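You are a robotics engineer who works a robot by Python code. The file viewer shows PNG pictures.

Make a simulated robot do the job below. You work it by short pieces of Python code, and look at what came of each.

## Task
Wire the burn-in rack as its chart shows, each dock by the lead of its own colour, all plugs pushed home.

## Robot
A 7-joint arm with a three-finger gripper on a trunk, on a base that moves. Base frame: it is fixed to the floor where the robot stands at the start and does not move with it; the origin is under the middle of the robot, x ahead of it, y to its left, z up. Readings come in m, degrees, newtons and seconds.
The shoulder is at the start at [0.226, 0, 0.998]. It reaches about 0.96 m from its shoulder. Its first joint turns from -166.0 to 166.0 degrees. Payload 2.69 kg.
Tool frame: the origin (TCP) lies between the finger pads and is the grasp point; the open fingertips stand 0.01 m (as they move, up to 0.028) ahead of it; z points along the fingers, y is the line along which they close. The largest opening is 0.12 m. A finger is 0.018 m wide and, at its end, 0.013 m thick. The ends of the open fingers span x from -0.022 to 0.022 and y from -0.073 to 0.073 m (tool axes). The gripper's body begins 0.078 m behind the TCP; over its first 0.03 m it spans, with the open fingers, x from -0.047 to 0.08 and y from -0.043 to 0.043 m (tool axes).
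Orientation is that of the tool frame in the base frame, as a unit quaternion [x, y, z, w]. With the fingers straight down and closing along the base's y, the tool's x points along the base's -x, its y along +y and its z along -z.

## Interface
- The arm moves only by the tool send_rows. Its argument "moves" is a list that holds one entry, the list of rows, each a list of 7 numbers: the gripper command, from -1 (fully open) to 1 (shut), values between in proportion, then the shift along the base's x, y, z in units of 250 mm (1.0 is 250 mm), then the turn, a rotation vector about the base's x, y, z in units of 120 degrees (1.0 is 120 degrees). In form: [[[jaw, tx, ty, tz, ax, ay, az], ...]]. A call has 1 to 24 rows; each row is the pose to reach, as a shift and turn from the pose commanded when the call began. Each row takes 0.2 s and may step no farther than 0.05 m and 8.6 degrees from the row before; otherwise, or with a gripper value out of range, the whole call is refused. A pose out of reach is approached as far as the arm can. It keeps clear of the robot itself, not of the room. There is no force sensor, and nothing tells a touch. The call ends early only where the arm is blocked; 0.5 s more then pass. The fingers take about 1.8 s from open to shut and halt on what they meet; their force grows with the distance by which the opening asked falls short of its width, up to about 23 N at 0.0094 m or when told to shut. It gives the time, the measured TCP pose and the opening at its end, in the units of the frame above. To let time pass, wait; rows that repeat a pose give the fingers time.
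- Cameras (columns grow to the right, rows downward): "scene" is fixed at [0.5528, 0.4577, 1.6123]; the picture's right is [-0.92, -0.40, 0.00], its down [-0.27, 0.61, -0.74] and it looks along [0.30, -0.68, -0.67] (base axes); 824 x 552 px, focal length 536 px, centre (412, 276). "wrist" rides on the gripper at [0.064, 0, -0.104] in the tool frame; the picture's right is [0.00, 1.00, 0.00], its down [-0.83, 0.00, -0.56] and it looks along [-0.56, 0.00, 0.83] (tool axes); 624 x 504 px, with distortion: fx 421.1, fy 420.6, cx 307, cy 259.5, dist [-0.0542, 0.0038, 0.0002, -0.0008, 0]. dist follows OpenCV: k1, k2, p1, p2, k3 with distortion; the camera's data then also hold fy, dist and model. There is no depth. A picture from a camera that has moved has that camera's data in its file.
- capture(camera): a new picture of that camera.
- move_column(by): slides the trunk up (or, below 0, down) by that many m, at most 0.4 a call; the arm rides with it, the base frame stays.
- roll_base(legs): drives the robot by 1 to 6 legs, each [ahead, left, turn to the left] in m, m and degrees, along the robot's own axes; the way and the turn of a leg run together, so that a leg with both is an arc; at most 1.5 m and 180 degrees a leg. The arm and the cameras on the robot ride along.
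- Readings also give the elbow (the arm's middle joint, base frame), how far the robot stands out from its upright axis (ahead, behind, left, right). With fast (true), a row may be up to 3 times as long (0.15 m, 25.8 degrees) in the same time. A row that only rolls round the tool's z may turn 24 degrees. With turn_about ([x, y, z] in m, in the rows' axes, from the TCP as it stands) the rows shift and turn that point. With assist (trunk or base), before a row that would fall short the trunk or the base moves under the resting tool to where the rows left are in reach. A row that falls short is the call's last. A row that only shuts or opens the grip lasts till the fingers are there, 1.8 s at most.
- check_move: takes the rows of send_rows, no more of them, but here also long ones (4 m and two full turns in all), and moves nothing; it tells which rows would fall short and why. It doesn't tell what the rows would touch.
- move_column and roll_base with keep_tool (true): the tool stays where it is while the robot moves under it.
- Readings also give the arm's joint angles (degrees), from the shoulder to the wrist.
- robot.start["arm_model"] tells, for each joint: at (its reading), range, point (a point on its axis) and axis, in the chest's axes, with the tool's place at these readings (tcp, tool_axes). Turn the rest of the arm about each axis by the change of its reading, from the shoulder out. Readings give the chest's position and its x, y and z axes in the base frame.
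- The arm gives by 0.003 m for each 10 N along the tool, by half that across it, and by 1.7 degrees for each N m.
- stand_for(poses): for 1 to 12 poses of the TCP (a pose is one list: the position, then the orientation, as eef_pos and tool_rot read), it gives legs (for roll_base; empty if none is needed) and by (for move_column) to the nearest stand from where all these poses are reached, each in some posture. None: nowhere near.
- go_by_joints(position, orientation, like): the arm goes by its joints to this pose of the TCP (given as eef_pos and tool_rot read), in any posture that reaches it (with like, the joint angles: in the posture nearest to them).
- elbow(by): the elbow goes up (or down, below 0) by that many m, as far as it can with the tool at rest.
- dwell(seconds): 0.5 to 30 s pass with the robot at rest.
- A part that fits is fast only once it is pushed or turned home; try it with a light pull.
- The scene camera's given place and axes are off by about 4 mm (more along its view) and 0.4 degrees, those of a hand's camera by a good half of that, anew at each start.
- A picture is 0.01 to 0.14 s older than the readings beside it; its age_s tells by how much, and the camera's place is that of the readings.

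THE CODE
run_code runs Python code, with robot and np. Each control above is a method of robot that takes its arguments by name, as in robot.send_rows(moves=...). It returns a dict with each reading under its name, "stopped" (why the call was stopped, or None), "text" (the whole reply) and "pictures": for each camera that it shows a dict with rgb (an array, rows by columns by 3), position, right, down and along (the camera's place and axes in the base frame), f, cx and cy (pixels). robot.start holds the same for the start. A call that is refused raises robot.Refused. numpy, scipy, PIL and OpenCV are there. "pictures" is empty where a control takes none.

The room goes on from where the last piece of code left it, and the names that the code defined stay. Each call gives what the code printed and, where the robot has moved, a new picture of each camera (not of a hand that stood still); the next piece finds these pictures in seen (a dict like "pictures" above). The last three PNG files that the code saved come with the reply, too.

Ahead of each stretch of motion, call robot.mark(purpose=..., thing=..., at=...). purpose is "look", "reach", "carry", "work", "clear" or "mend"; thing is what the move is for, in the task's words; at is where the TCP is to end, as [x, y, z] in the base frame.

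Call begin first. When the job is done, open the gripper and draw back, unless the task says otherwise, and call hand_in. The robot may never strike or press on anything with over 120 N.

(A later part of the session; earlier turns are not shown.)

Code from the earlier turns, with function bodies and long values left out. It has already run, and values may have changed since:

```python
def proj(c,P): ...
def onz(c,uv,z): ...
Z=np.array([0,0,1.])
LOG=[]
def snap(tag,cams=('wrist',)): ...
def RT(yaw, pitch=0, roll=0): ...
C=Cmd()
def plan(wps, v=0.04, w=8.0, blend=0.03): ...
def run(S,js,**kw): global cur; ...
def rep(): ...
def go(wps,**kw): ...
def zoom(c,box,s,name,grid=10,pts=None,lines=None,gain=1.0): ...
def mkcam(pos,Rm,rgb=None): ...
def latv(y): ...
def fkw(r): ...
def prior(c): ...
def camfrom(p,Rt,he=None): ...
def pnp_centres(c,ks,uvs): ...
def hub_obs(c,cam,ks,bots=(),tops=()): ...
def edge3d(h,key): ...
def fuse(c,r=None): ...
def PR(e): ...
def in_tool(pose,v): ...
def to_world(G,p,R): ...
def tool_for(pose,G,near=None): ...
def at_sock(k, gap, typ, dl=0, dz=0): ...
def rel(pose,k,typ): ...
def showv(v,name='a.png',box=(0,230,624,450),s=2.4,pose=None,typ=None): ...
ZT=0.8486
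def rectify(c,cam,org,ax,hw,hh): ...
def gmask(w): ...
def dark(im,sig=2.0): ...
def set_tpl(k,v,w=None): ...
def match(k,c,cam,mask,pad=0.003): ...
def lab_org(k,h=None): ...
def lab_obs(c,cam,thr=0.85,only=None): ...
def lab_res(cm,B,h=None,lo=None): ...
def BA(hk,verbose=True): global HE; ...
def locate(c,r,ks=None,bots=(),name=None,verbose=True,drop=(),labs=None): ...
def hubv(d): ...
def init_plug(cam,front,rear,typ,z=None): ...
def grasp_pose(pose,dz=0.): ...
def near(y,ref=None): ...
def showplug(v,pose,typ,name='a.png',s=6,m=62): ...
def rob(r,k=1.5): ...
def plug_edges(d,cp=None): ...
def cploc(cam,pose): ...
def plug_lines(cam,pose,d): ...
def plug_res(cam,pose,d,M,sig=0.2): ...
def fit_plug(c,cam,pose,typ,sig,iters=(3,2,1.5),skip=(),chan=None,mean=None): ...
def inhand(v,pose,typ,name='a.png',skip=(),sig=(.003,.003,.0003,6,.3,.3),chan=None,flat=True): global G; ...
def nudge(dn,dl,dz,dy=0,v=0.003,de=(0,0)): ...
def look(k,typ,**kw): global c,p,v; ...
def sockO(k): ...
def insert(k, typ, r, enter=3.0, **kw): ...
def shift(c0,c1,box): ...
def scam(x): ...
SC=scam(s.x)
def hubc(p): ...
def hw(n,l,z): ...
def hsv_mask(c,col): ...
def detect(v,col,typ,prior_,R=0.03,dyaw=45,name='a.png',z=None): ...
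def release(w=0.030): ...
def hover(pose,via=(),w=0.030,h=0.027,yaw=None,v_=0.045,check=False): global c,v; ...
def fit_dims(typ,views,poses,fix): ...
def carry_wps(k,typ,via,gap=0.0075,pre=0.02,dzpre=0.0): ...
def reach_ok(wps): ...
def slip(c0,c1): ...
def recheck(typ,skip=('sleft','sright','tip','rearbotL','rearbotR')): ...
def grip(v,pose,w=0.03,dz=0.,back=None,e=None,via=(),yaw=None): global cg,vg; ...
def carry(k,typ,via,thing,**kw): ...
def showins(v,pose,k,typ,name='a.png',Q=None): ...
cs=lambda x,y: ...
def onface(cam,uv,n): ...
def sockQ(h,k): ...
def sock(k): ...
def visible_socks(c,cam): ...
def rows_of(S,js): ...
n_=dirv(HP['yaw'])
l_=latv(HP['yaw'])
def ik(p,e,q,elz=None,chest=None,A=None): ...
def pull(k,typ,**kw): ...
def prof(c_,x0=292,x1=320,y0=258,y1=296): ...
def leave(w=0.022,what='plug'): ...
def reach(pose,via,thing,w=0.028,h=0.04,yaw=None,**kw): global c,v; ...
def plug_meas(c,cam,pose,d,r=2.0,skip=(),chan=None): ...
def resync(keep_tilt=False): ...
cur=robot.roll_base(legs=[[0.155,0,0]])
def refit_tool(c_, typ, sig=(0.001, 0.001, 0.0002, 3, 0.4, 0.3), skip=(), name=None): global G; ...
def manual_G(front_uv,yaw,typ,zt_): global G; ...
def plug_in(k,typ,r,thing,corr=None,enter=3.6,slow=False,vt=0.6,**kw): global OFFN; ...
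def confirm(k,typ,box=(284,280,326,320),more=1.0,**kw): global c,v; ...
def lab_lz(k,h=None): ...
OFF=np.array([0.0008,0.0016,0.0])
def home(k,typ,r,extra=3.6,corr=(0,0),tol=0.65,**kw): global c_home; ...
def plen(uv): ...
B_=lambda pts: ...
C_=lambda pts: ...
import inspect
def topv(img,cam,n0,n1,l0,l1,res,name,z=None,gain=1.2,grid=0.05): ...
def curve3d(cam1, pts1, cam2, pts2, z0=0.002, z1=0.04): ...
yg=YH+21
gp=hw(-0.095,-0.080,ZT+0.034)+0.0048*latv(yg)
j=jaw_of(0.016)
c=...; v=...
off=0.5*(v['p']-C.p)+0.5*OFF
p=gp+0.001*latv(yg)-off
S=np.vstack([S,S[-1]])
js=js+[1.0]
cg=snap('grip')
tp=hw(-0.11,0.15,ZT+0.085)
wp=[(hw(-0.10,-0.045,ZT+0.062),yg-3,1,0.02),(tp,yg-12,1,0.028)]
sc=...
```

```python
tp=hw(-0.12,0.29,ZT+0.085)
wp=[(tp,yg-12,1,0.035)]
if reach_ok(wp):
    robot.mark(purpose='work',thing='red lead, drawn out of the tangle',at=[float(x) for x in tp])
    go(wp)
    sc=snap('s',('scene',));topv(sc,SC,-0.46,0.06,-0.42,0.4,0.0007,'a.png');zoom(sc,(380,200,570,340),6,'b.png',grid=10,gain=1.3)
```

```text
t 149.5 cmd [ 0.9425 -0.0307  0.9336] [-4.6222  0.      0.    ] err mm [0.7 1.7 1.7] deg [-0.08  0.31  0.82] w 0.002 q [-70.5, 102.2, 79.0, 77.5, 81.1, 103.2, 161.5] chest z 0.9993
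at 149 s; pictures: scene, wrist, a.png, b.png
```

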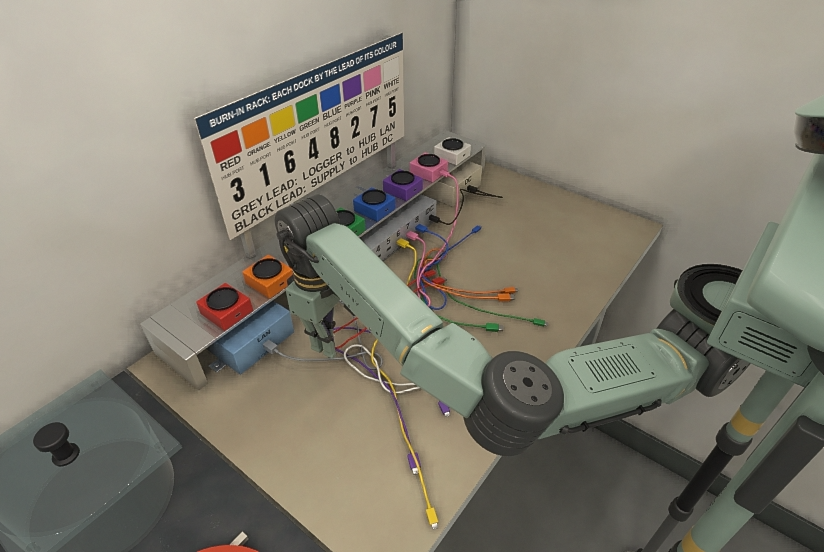

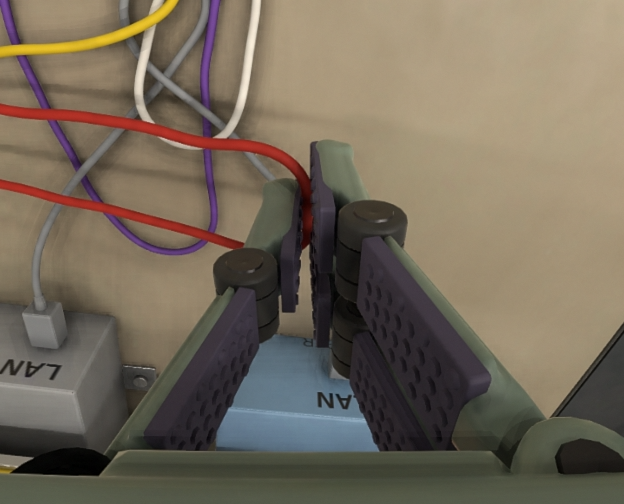

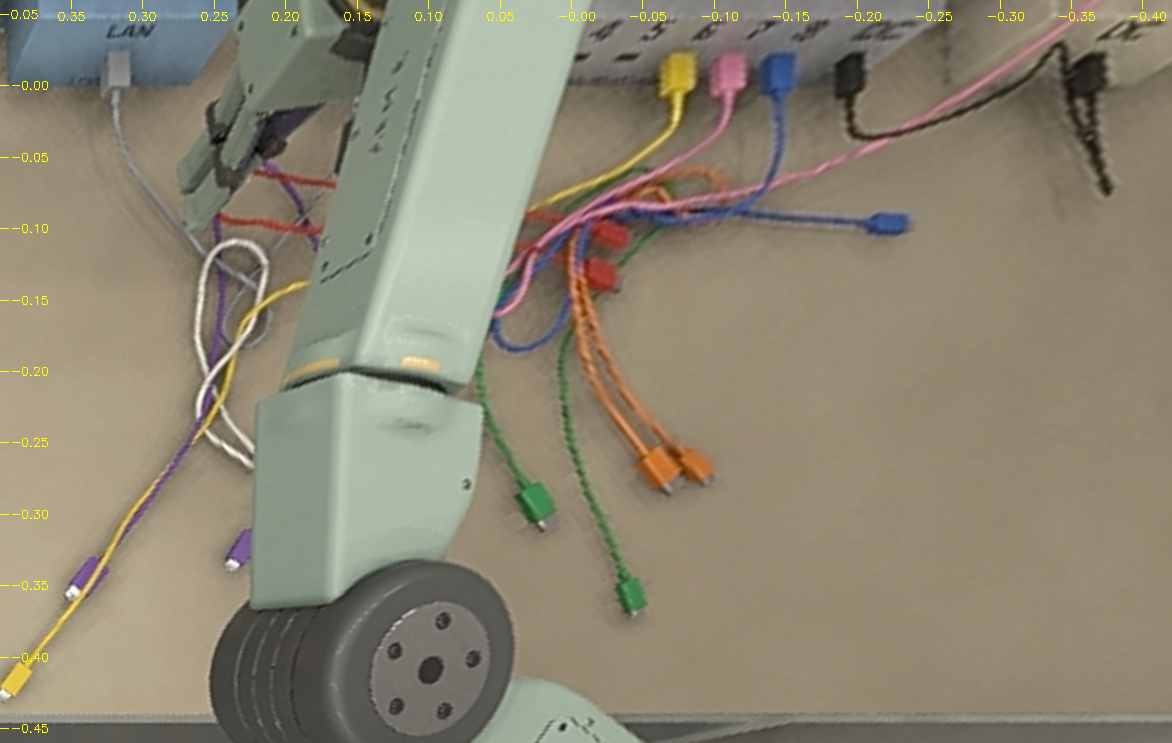

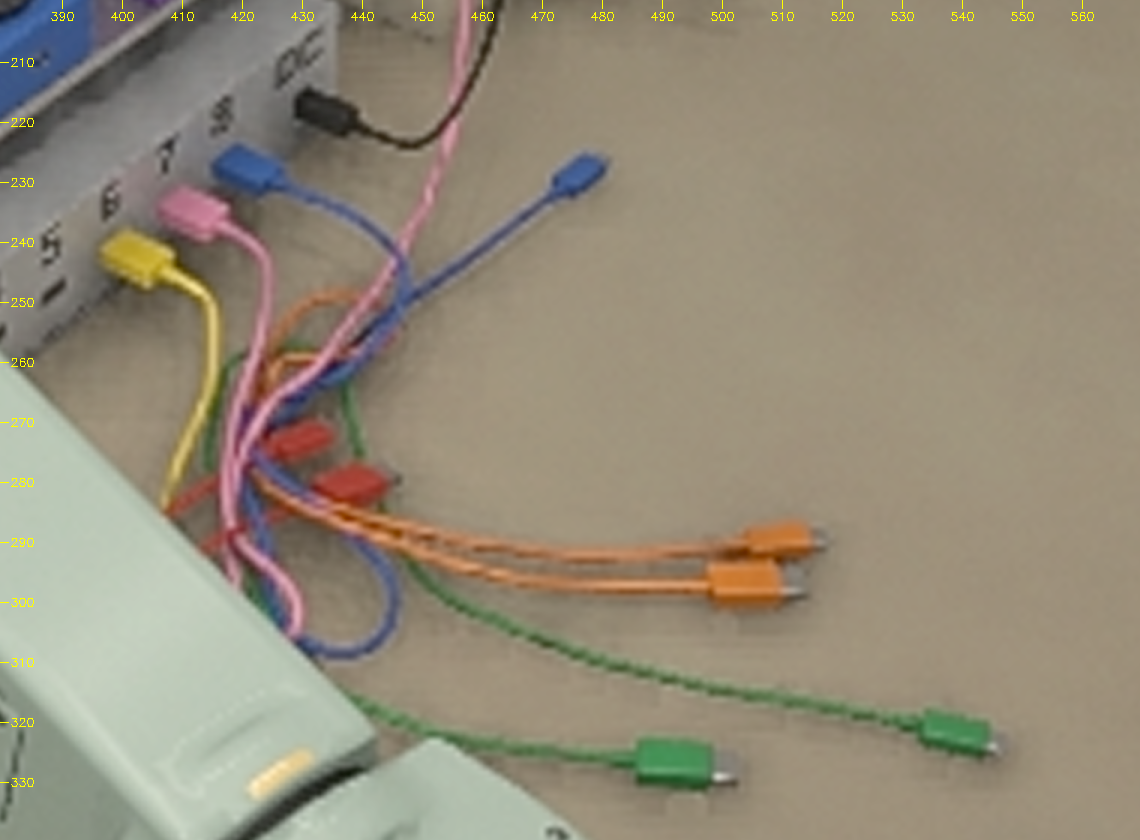

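```python
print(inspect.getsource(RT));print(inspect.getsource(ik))
print(RT(np.array([0,20,0])).as_matrix() if hasattr(RT(np.array([0,20,0])),'as_matrix') else RT(np.array([0,20,0])))
y0=C.e[0]
for pt in (0,-20,-35):
    wp=[(hw(-0.13,0.24,ZT+0.19),[y0,pt*0.3,0],1),(hw(-0.14,0.13,ZT+0.29),[y0,pt*0.7,0],1),(hw(-0.14,0.03,ZT+0.335),[y0,pt,0],1),(hw(-0.15,0.0,ZT+0.42),[y0,pt,0],1)]
    print(pt,reach_ok(wp))
```

```text
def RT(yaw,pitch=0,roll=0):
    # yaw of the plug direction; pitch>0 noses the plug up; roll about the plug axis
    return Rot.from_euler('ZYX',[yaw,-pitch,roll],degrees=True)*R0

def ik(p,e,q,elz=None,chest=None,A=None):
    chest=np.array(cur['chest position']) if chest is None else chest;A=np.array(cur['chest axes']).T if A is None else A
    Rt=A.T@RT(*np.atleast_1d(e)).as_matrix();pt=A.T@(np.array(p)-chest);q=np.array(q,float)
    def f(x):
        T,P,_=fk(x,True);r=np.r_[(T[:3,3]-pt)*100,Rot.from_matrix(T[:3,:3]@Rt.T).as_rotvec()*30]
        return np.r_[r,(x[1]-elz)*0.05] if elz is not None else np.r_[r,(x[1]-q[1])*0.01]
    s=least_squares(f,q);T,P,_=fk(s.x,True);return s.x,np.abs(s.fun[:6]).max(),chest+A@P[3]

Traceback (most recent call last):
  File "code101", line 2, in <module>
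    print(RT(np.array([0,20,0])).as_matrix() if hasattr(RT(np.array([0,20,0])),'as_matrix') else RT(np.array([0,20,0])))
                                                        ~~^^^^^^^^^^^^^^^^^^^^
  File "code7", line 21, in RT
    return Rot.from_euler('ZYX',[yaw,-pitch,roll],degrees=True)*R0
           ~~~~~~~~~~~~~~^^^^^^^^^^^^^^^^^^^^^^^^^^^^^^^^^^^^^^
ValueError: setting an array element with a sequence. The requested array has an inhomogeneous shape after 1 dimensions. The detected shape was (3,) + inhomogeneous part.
at 149 s; pictures: none, as the robot has not moved
```

```python
y0=C.e[0]
for pt in (0,20,35):
    wp=[(hw(-0.13,0.24,ZT+0.19),[y0,pt*0.3,0],1),(hw(-0.14,0.13,ZT+0.29),[y0,pt*0.7,0],1),(hw(-0.14,0.03,ZT+0.335),[y0,pt,0],1),(hw(-0.15,0.0,ZT+0.42),[y0,pt,0],1)]
    print(pt,reach_ok(wp))
```

```text
would fall short: row 2, 3 (row 2: joint 2, 6 at its end (1 is at the shoulder); short by 0.054 m and 0.0 degrees; no clear posture reaches the last pose from here; it does with the tool turned by [-30.0, 2.0, 0.0] degrees about the base axes; with assist the robot looks for a place from which the rows are in reach)
0 False
would fall short: row 3 (row 3: joint 2, 6 at its end (1 is at the shoulder); short by 0.051 m and 1.0 degrees; no clear posture reaches the last pose from here; it does with the tool turned by [-14.0, 1.0, -5.0] degrees about the base axes; with assist the robot looks for a place from which the rows are in reach)
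20 False
35 True
at 149 s; pictures: scene, wrist
```

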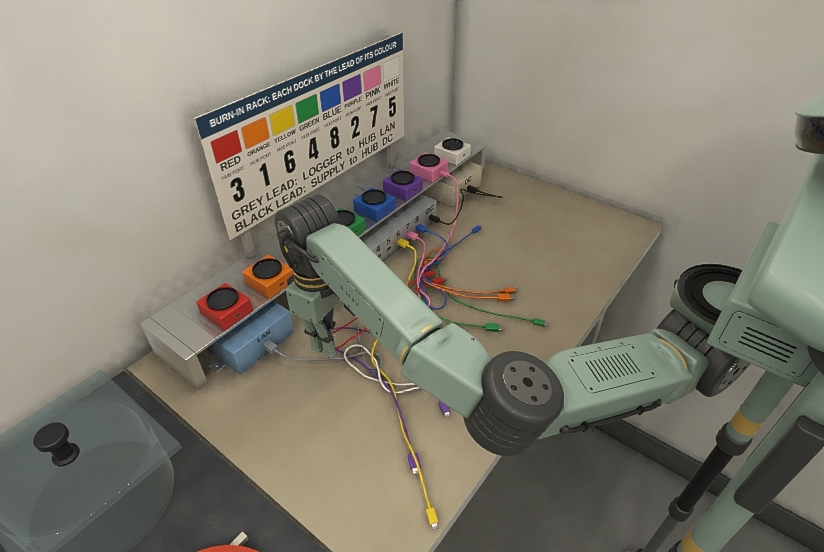

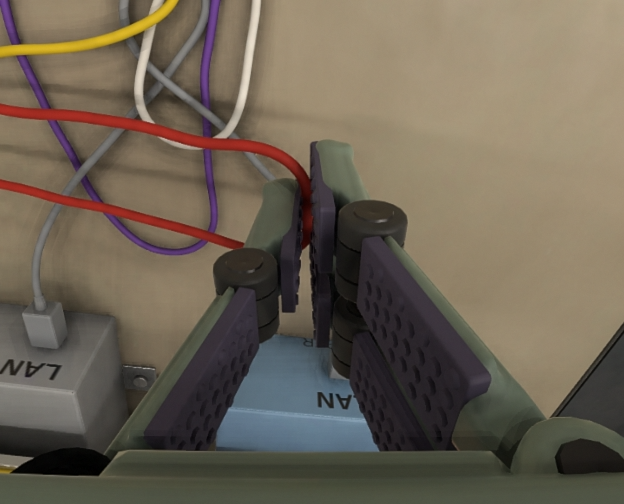

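```python
pt=40
wp=[(hw(-0.13,0.24,ZT+0.19),[y0,pt*0.3,0],1),(hw(-0.14,0.13,ZT+0.285),[y0,pt*0.7,0],1),(hw(-0.14,0.02,ZT+0.325),[y0,pt,0],1),(hw(-0.15,-0.02,ZT+0.385),[y0,pt,0],1,0.025)]
if reach_ok(wp):
    robot.mark(purpose='work',thing='red lead, lifted out of the tangle',at=[float(x) for x in wp[-1][0]])
    go(wp,v=0.04)
    sc=snap('s',('scene',));zoom(sc,(360,100,580,350),4,'b.png',grid=10,gain=1.3)
```

```text
t 152.7 cmd [ 0.8403 -0.3249  1.2336] [-4.6222 40.      0.    ] err mm [ 1.5  3.1 -2.4] deg [-0.23  0.25  0.93] w 0.002 q [-58.3, 123.9, 47.9, 97.9, 84.4, 102.9, 120.0] chest z 0.9981
at 153 s; pictures: scene, wrist, b.png
```

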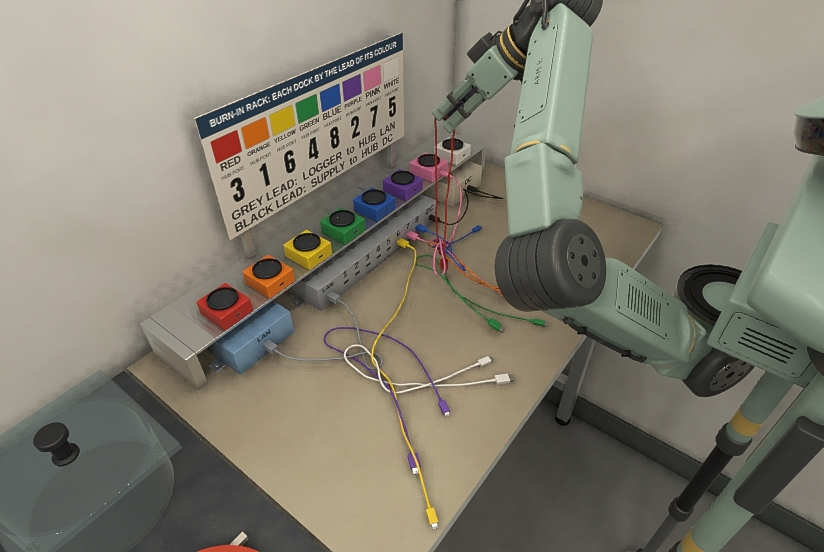

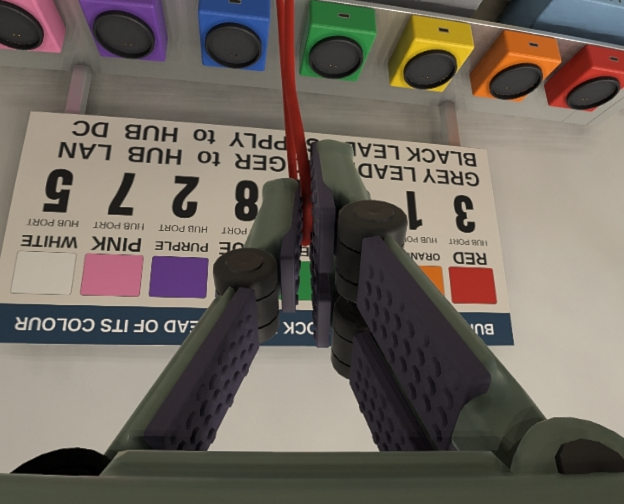

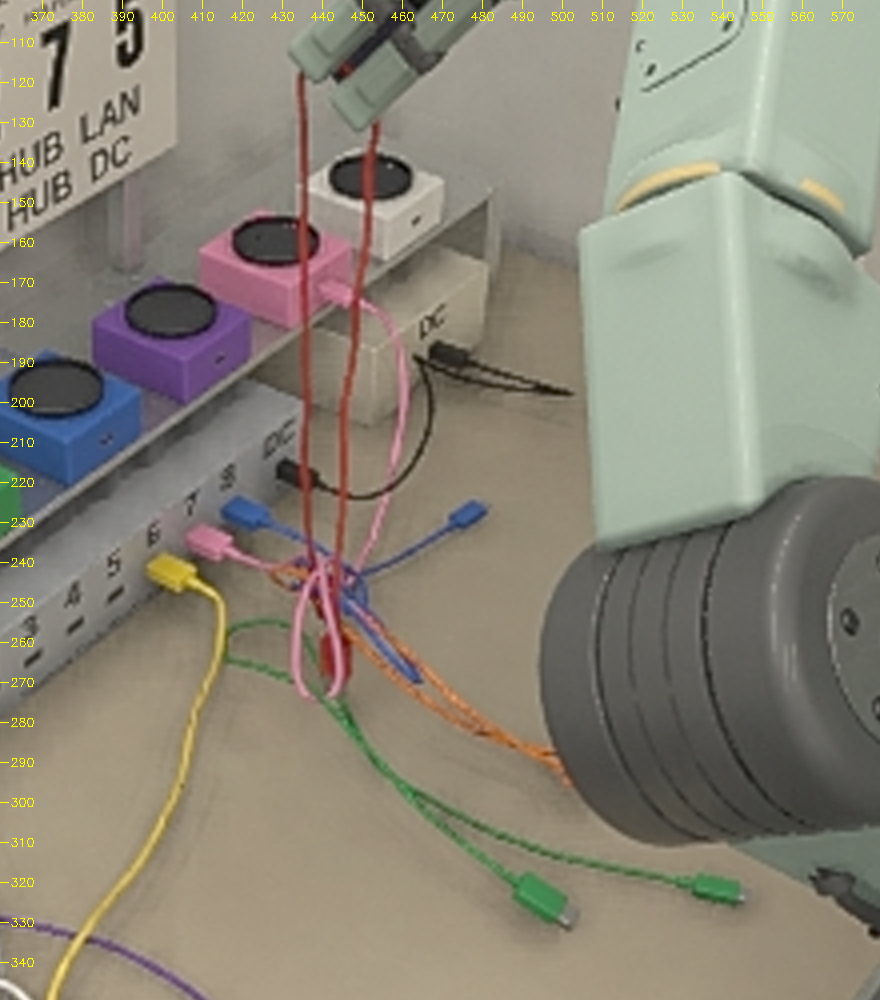

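```python
ims=[snap('s',('scene',))['rgb'].astype(float) for i in range(6)]
av=np.uint8(np.mean(ims,0))
zoom(av,(410,215,490,295),12,'b.png',grid=10,gain=1.3)
```

```text
at 153 s; pictures: b.png
```

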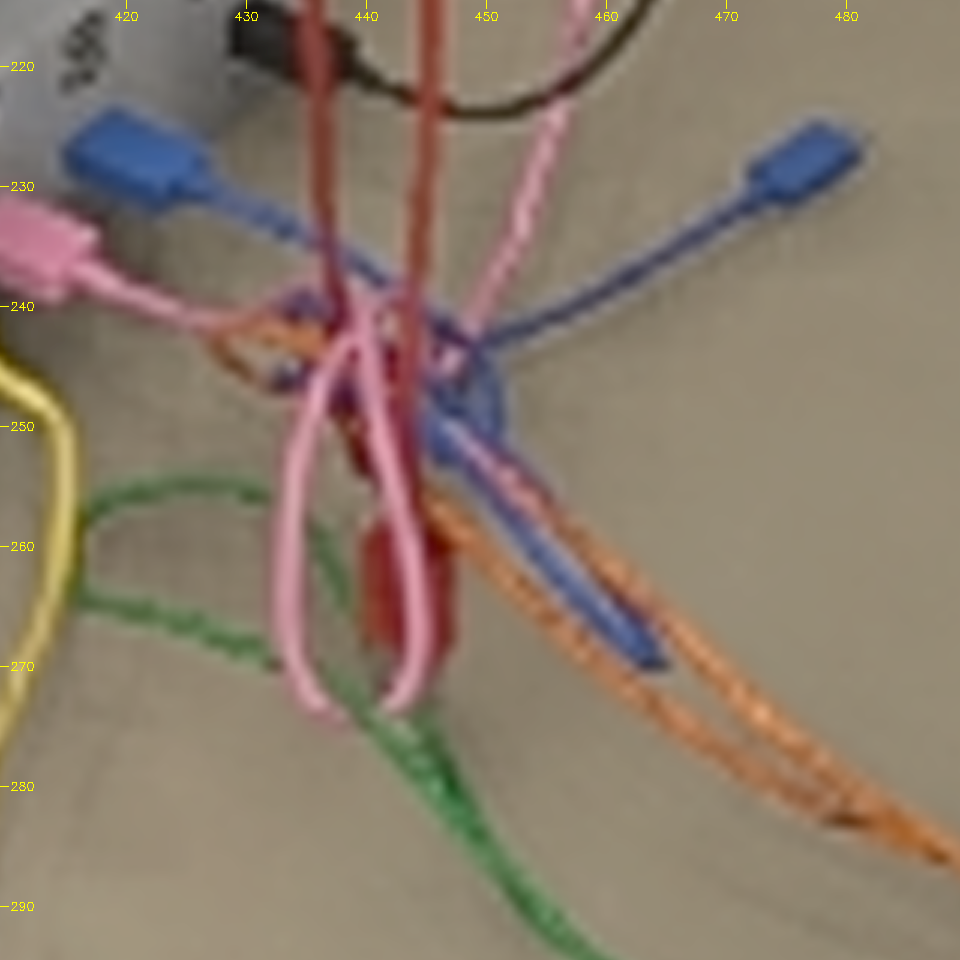

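```python
wp=[(hw(-0.16,-0.04,ZT+0.44),[y0,52,0],1,0.025)]
if reach_ok(wp+[(hw(-0.16,-0.04,ZT+0.48),[y0,52,0],1)]):
    robot.mark(purpose='work',thing='red lead, shaken free of the tangle',at=[float(x) for x in wp[-1][0]])
    S,js=plan(wp)
    b=S[-1].copy();d=np.r_[0.035*l_-0.02*Z,0,0,0];d2=np.r_[-0.035*l_-0.02*Z,0,0,0]
    dn=np.r_[-0.045*Z,0,0,0];up=np.r_[0.01*Z,0,0,0]
    S=np.vstack([S,b+dn,b+up,b+dn,b+up,b+dn,b+up,b]);js=[1.0]*len(S)
    run(S,js,fast=True);rep()
    av=np.uint8(np.mean([snap('s',('scene',))['rgb'].astype(float) for i in range(4)],0))
    zoom(av,(390,150,550,340),5.5,'b.png',grid=10,gain=1.3)
```

```text
t 155.5 cmd [ 0.8259 -0.342   1.2886] [-4.6222 52.      0.    ] err mm [-2.   1.5  0.7] deg [-0.29  0.49  0.89] w 0.002 q [-52.3, 122.7, 40.5, 99.6, 96.9, 108.1, 118.4] chest z 0.9978
at 156 s; pictures: scene, wrist, b.png
```

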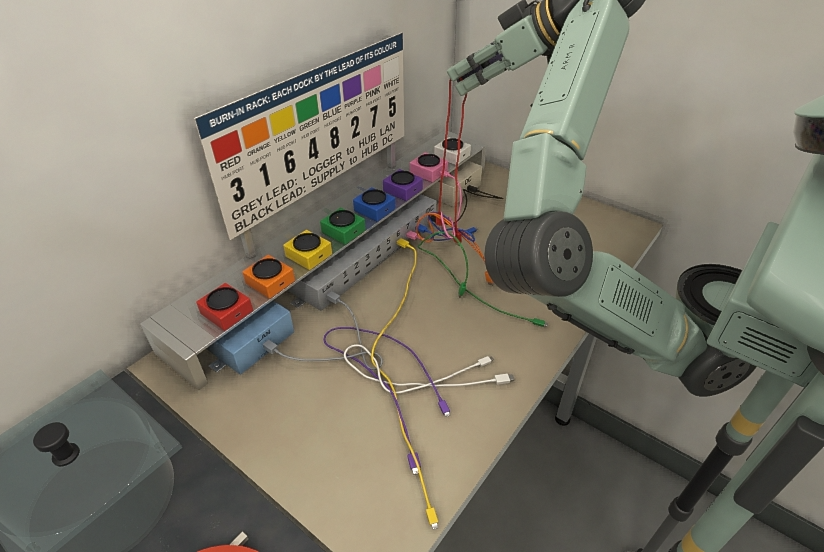

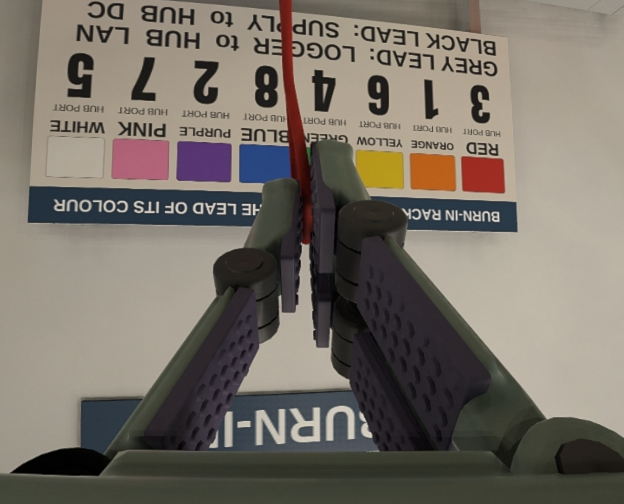

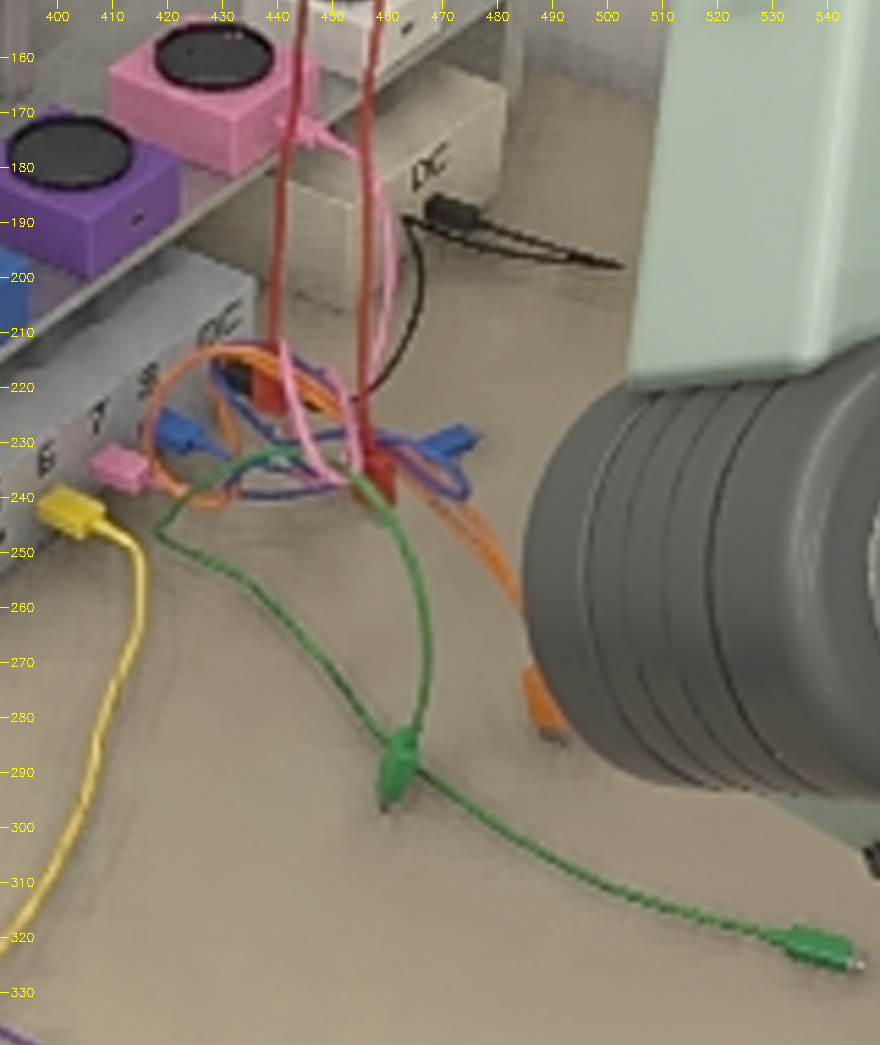

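```python
wp=[(hw(-0.25,0.20,ZT+0.37),[y0+10,38,0],1,0.035)]
if reach_ok(wp):
    robot.mark(purpose='mend',thing='red lead, caught in the other leads',at=[float(x) for x in wp[-1][0]])
    go(wp)
    av=np.uint8(np.mean([snap('s',('scene',))['rgb'].astype(float) for i in range(4)],0))
    zoom(av,(380,150,560,350),5,'b.png',grid=10,gain=1.3)
```

```text
t 158.3 cmd [ 0.7949 -0.0876  1.2186] [ 5.3778 38.      0.    ] err mm [ 1.5  1.  -2.3] deg [-0.32  0.13  0.8 ] w 0.002 q [-88.1, 110.9, 35.8, 105.1, 81.2, 107.5, 133.9] chest z 0.9981
at 158 s; pictures: scene, wrist, b.png
```

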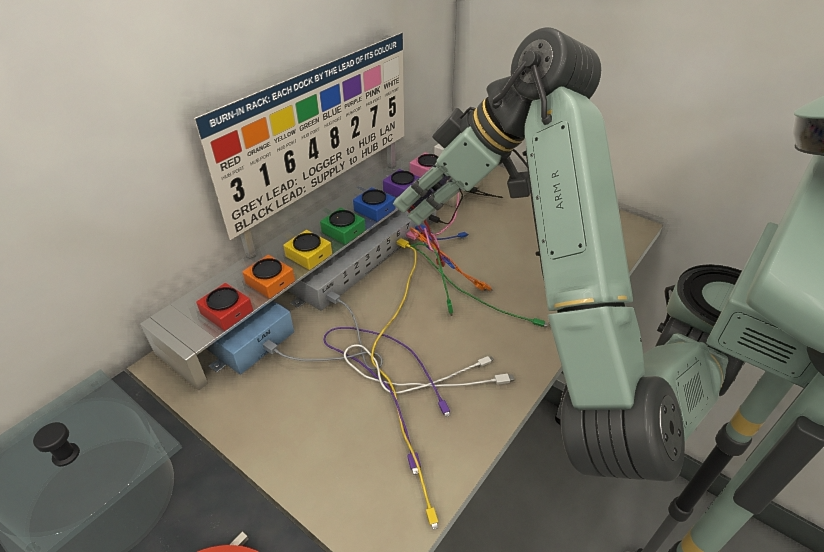

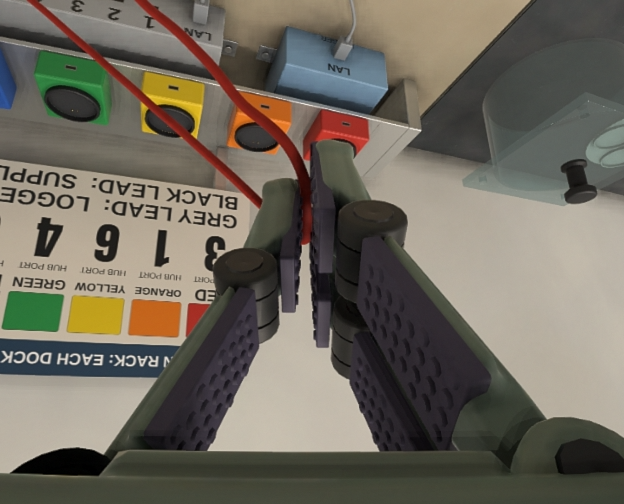

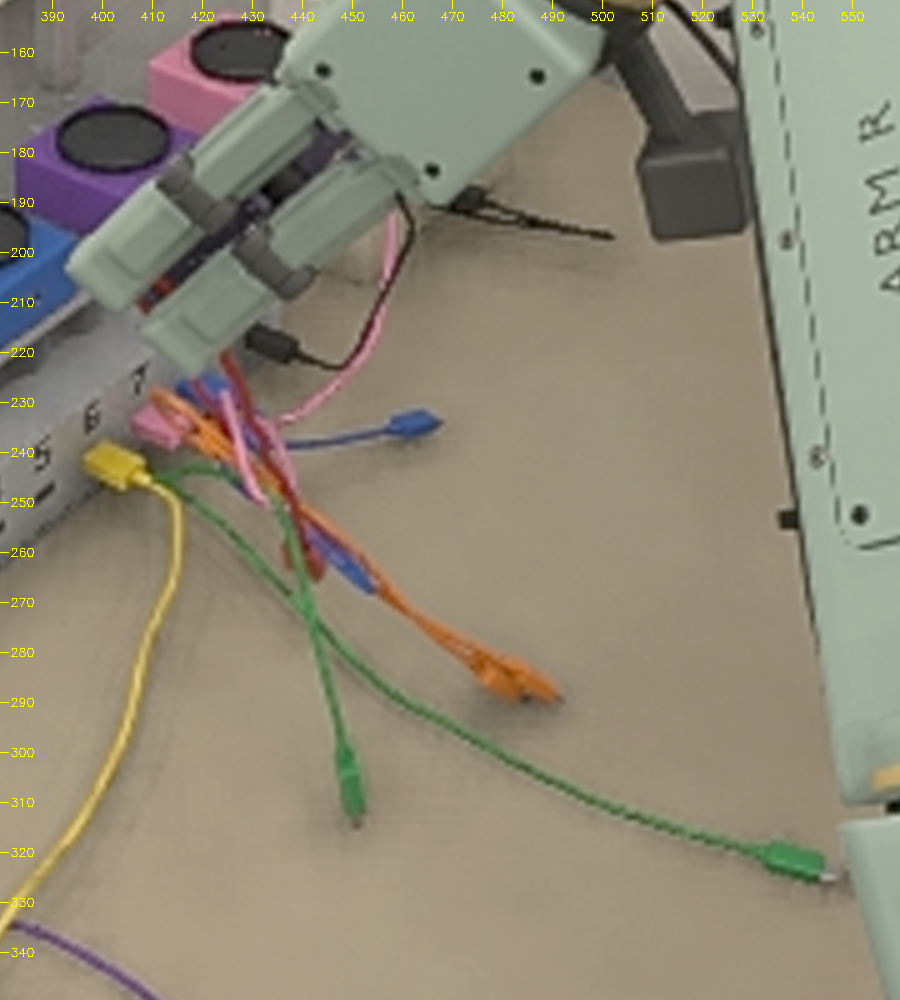

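```python
def wcam(p,e):
    R=RT(*e);return mkcam(*camfrom(np.array(p),R),c['rgb'])
tp=hw(-0.31,0.30,ZT+0.33);bun=hw(-0.18,0.07,ZT+0.14)
for e in ([0,10,-30],[0,10,30],[-20,15,-25],[-20,15,25],[-10,5,-35],[0,0,-35]):
    print(e,np.round(RT(*e).as_matrix()[:,2],2),np.round(proj(wcam(tp,e),bun[None]),0),reach_ok([(tp,e,1)]))
```

```text
[0, 10, -30] [ 0.15 -0.5  -0.85] [[179. 111.]] True
would fall short: row 1, 2 (row 1: the arm would meet the robot's body; short by 0.04 m and 13.0 degrees; another posture of the arm reaches the last pose; with assist the robot looks for a place from which the rows are in reach)
[0, 10, 30] [ 0.15  0.5  -0.85] [[-345.  262.]] False
would fall short: row 2 (row 2: joint 6, 7 at its end (1 is at the shoulder); short by 0.02 m and 7.0 degrees; no clear posture reaches the last pose from here; it does with the base 0.071 m ahead and 0.071 to the left; it does with the tool turned by [5.0, -12.0, 7.0] degrees about the base axes; with assist the robot looks for a place from which the rows are in reach)
[-20, 15, -25] [ 0.08 -0.48 -0.88] [[207. 176.]] False
would fall short: row 2 (row 2: the arm would meet the robot's body; short by 0.043 m and 13.0 degrees; another posture of the arm reaches the last pose; with assist the robot looks for a place from which the rows are in reach)
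[-20, 15, 25] [ 0.36  0.32 -0.88] [[-119.  283.]] False
would fall short: row 2 (row 2: the arm would meet the robot's body; short by 0.02 m and 9.0 degrees; no clear posture reaches the last pose from here; it does with the base 0.071 m ahead and 0.071 to the left; it does with the tool turned by [8.0, -10.0, 7.0] degrees about the base axes; with assist the robot looks for a place from which the rows are in reach)
[-10, 5, -35] [-0.03 -0.58 -0.82] [[227. 171.]] False
would fall short: row 2 (row 2: the arm would meet the robot's body; short by 0.019 m and 9.0 degrees; no clear posture reaches the last pose from here; it does with the base 0.071 m ahead and 0.071 to the left; it does with the tool turned by [-15.0, 0.0, 0.0] degrees about the base axes; with assist the robot looks for a place from which the rows are in reach)
[0, 0, -35] [ 0.   -0.57 -0.82] [[206. 146.]] False
at 159 s; pictures: scene, wrist
```

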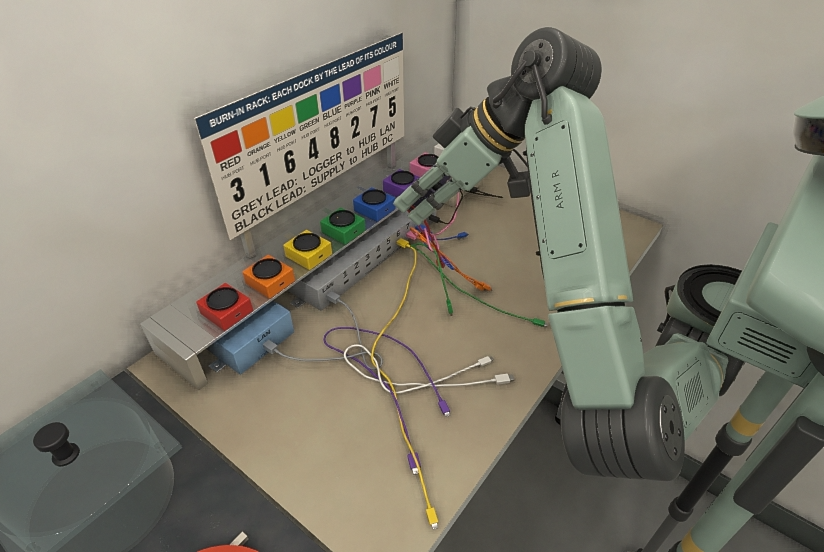

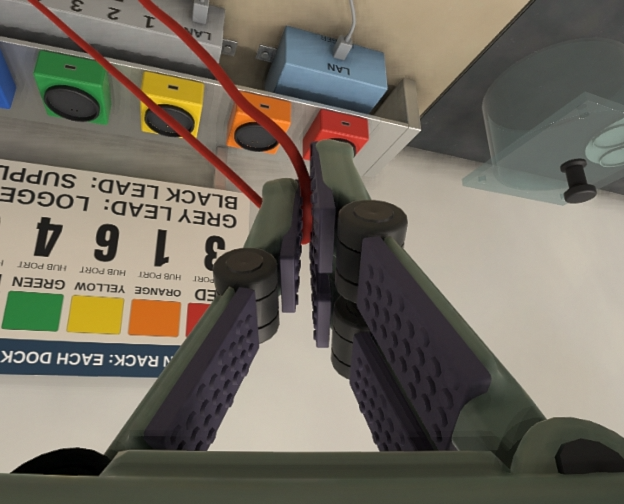

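```python
tp=hw(-0.295,0.295,ZT+0.33)
wp=[(tp,[0,12,-28],1,0.025)]
if reach_ok(wp):
    robot.mark(purpose='mend',thing='red lead, caught in the other leads',at=[float(x) for x in tp])
    go(wp)
    av=np.uint8(np.mean([snap('s',('scene',))['rgb'].astype(float) for i in range(4)],0))
    zoom(av,(340,180,520,380),5,'b.png',grid=10,gain=1.3)
    c=snap('bundle');zoom(c,(60,0,320,260),4,'a.png',grid=20,gain=1.3)
```

```text
t 161.2 cmd [0.7736 0.0153 1.1786] [  0.  12. -28.] err mm [2.  2.6 0.7] deg [-0.03  0.31  0.18] w 0.002 q [-93.0, 106.9, 47.2, 75.9, 51.1, 115.3, 158.3] chest z 0.9987
at 162 s; pictures: scene, wrist, b.png, a.png
```

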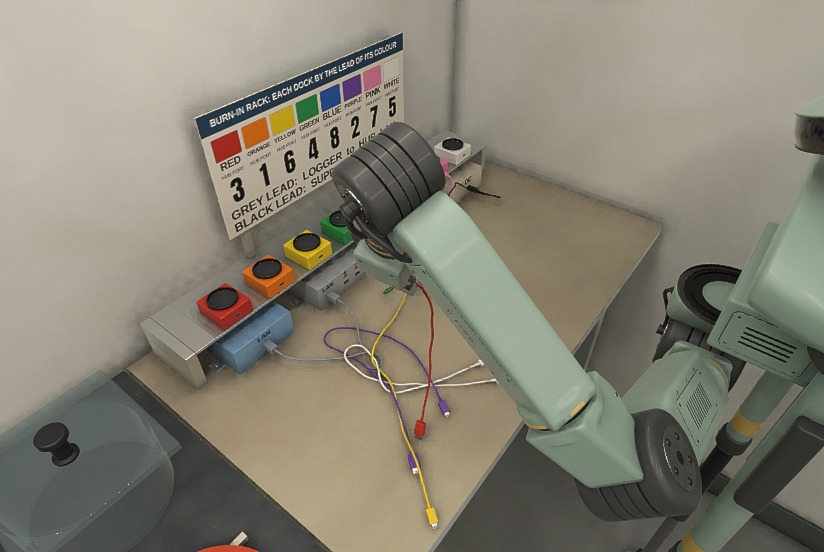

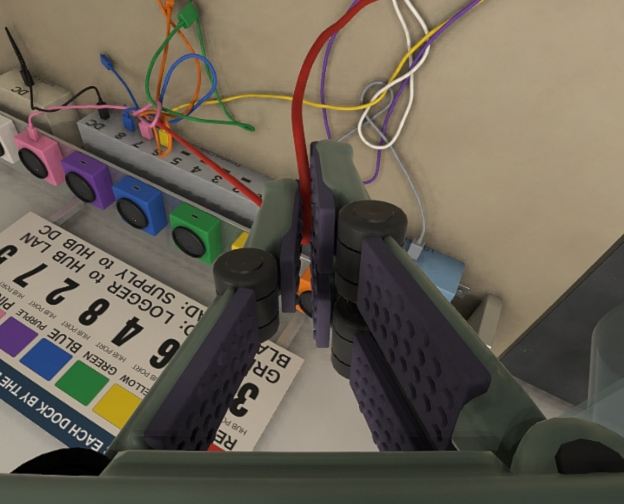

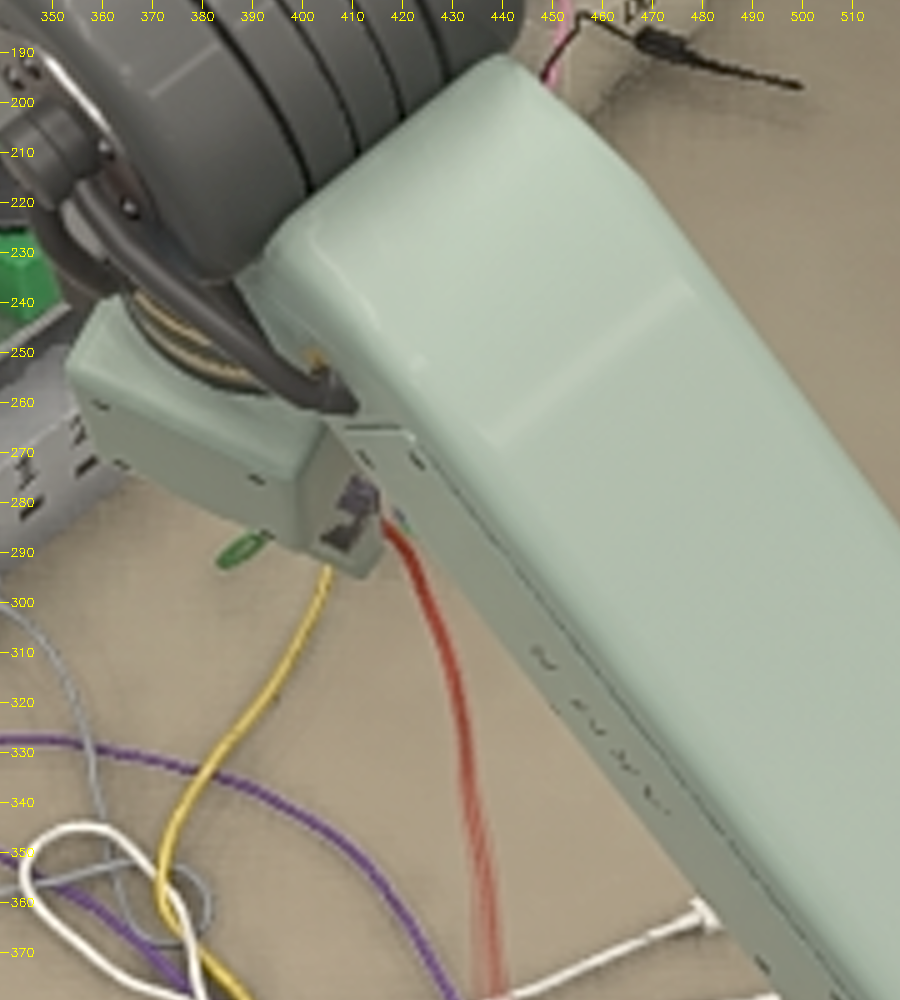

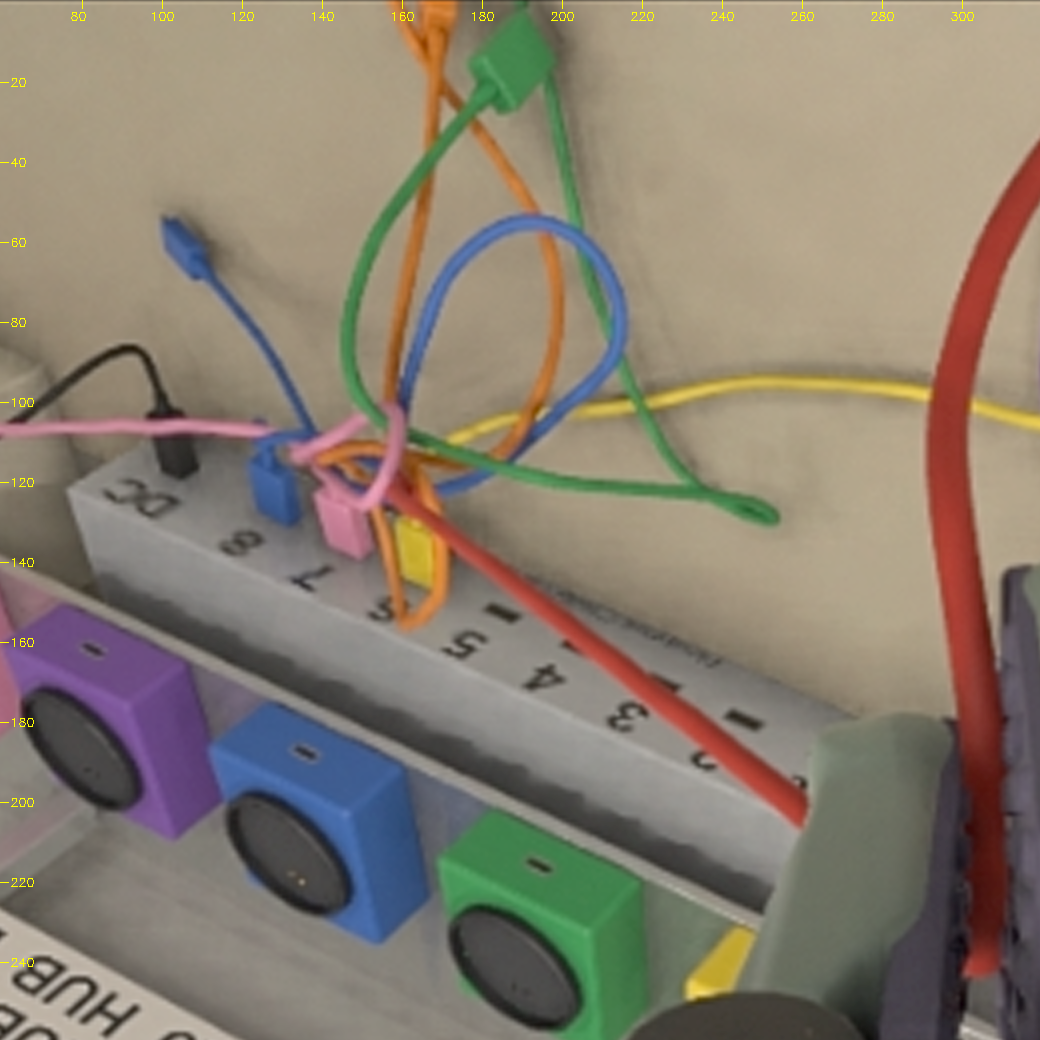

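```python
def avg(cam,n=6):
    L=[snap('x',(cam,)) for i in range(n)];del LOG[-(n-1):]
    p=dict(L[-1]);p['rgb']=np.uint8(np.round(np.mean([q['rgb'].astype(float) for q in L],0)));return p
c=avg('wrist');zoom(c,(110,75,210,170),10,'a.png',grid=10,gain=1.2)
```

```text
at 162 s; pictures: a.png
```

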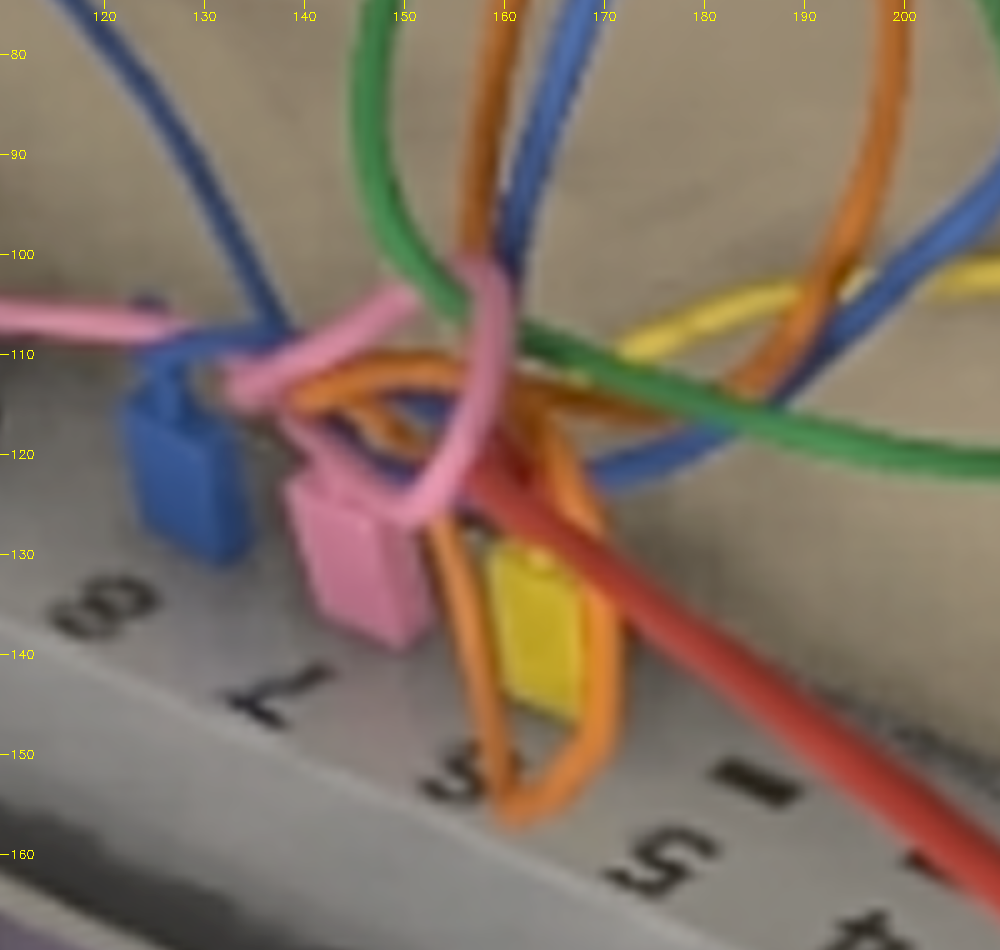

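```python
def step(dn,dl,dz,e=None,v_=0.015,box=(80,40,260,200)):
    global c
    tp=C.p+dn*n_+dl*l_+dz*Z;wp=[(tp,C.e.copy() if e is None else e,1,v_)]
    if reach_ok(wp):
        robot.mark(purpose='mend',thing='red lead, caught in the other leads',at=[float(x) for x in tp])
        go(wp);c=avg('wrist',4);zoom(c,box,5.5,'a.png',grid=10,gain=1.2)
step(0.0,0.035,0.0)
```

```text
t 163.2 cmd [0.7818 0.0494 1.1786] [  0.  12. -28.] err mm [ 0.5  1.6 -0.3] deg [0.09 0.39 0.42] w 0.002 q [-93.8, 110.2, 52.4, 68.5, 50.3, 115.7, 166.3] chest z 0.9961
at 163 s; pictures: scene, wrist, a.png
```

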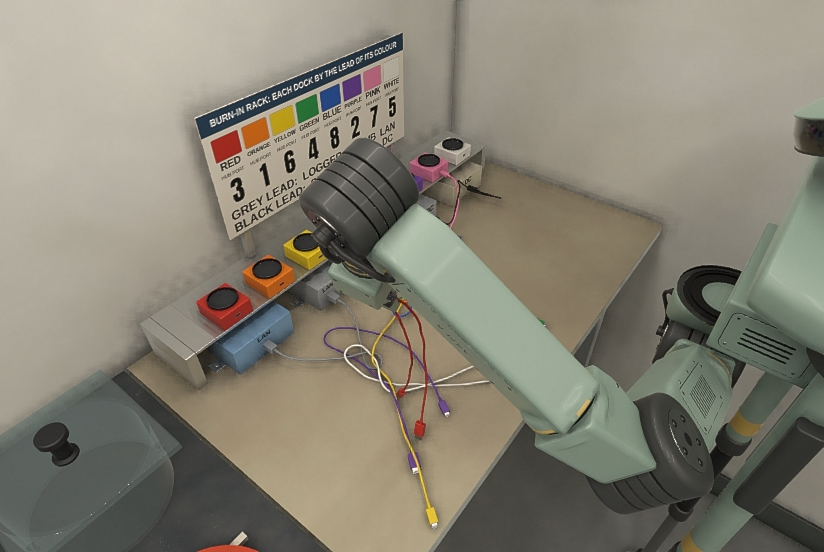

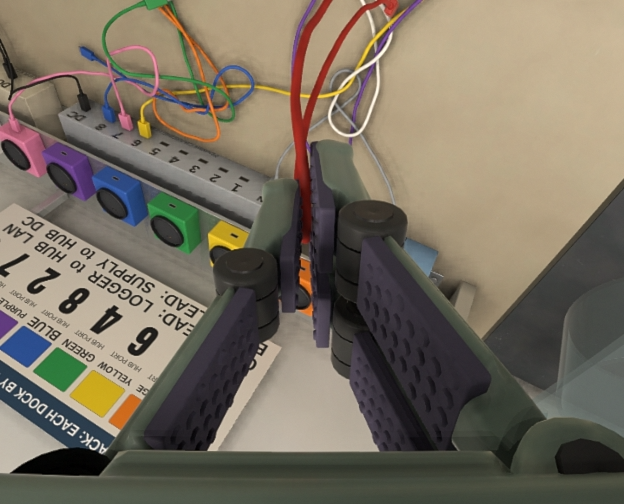

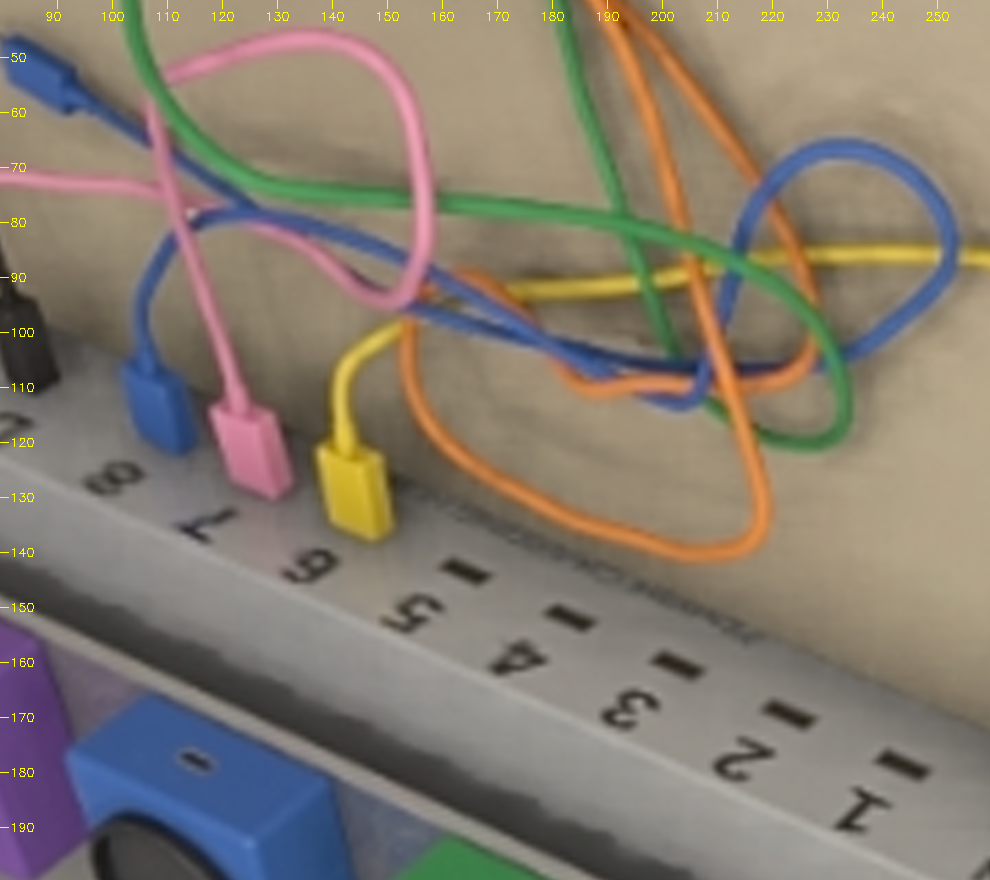

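```python
g0=C.p+0.02*RT(*C.e).as_matrix()[:,2];print('grip',hubc(g0)[:2],g0[2]-ZT)
for u in [(419,438),(401,399)]:
    print([ (z,np.round(hubc(onz(SC,np.array(u,float),ZT+z))[:2],3)) for z in (0,0.02,0.04,0.06)])
for e1,e2,e3 in [([45,15,-25],[70,10,-15],[76,5,-8]),([45,25,-20],[70,15,-15],[76,8,-12]),([35,15,-25],[65,5,-20],[76,0,-15])]:
    wp=[(hw(-0.285,0.425,ZT+0.335),e1,1),(hw(-0.22,0.435,ZT+0.20),e2,1),(hw(-0.075,0.435,ZT+0.04),e3,1)]
    print(reach_ok(wp))
```

```text
grip [-0.2892  0.3217] 0.31272693860942713
[(0, array([-0.326,  0.301])), (0.02, array([-0.333,  0.311])), (0.04, array([-0.34,  0.32])), (0.06, array([-0.348,  0.33 ]))]
[(0, array([-0.257,  0.261])), (0.02, array([-0.266,  0.271])), (0.04, array([-0.275,  0.282])), (0.06, array([-0.284,  0.293]))]
True
True
True
at 163 s; pictures: scene, wrist
```

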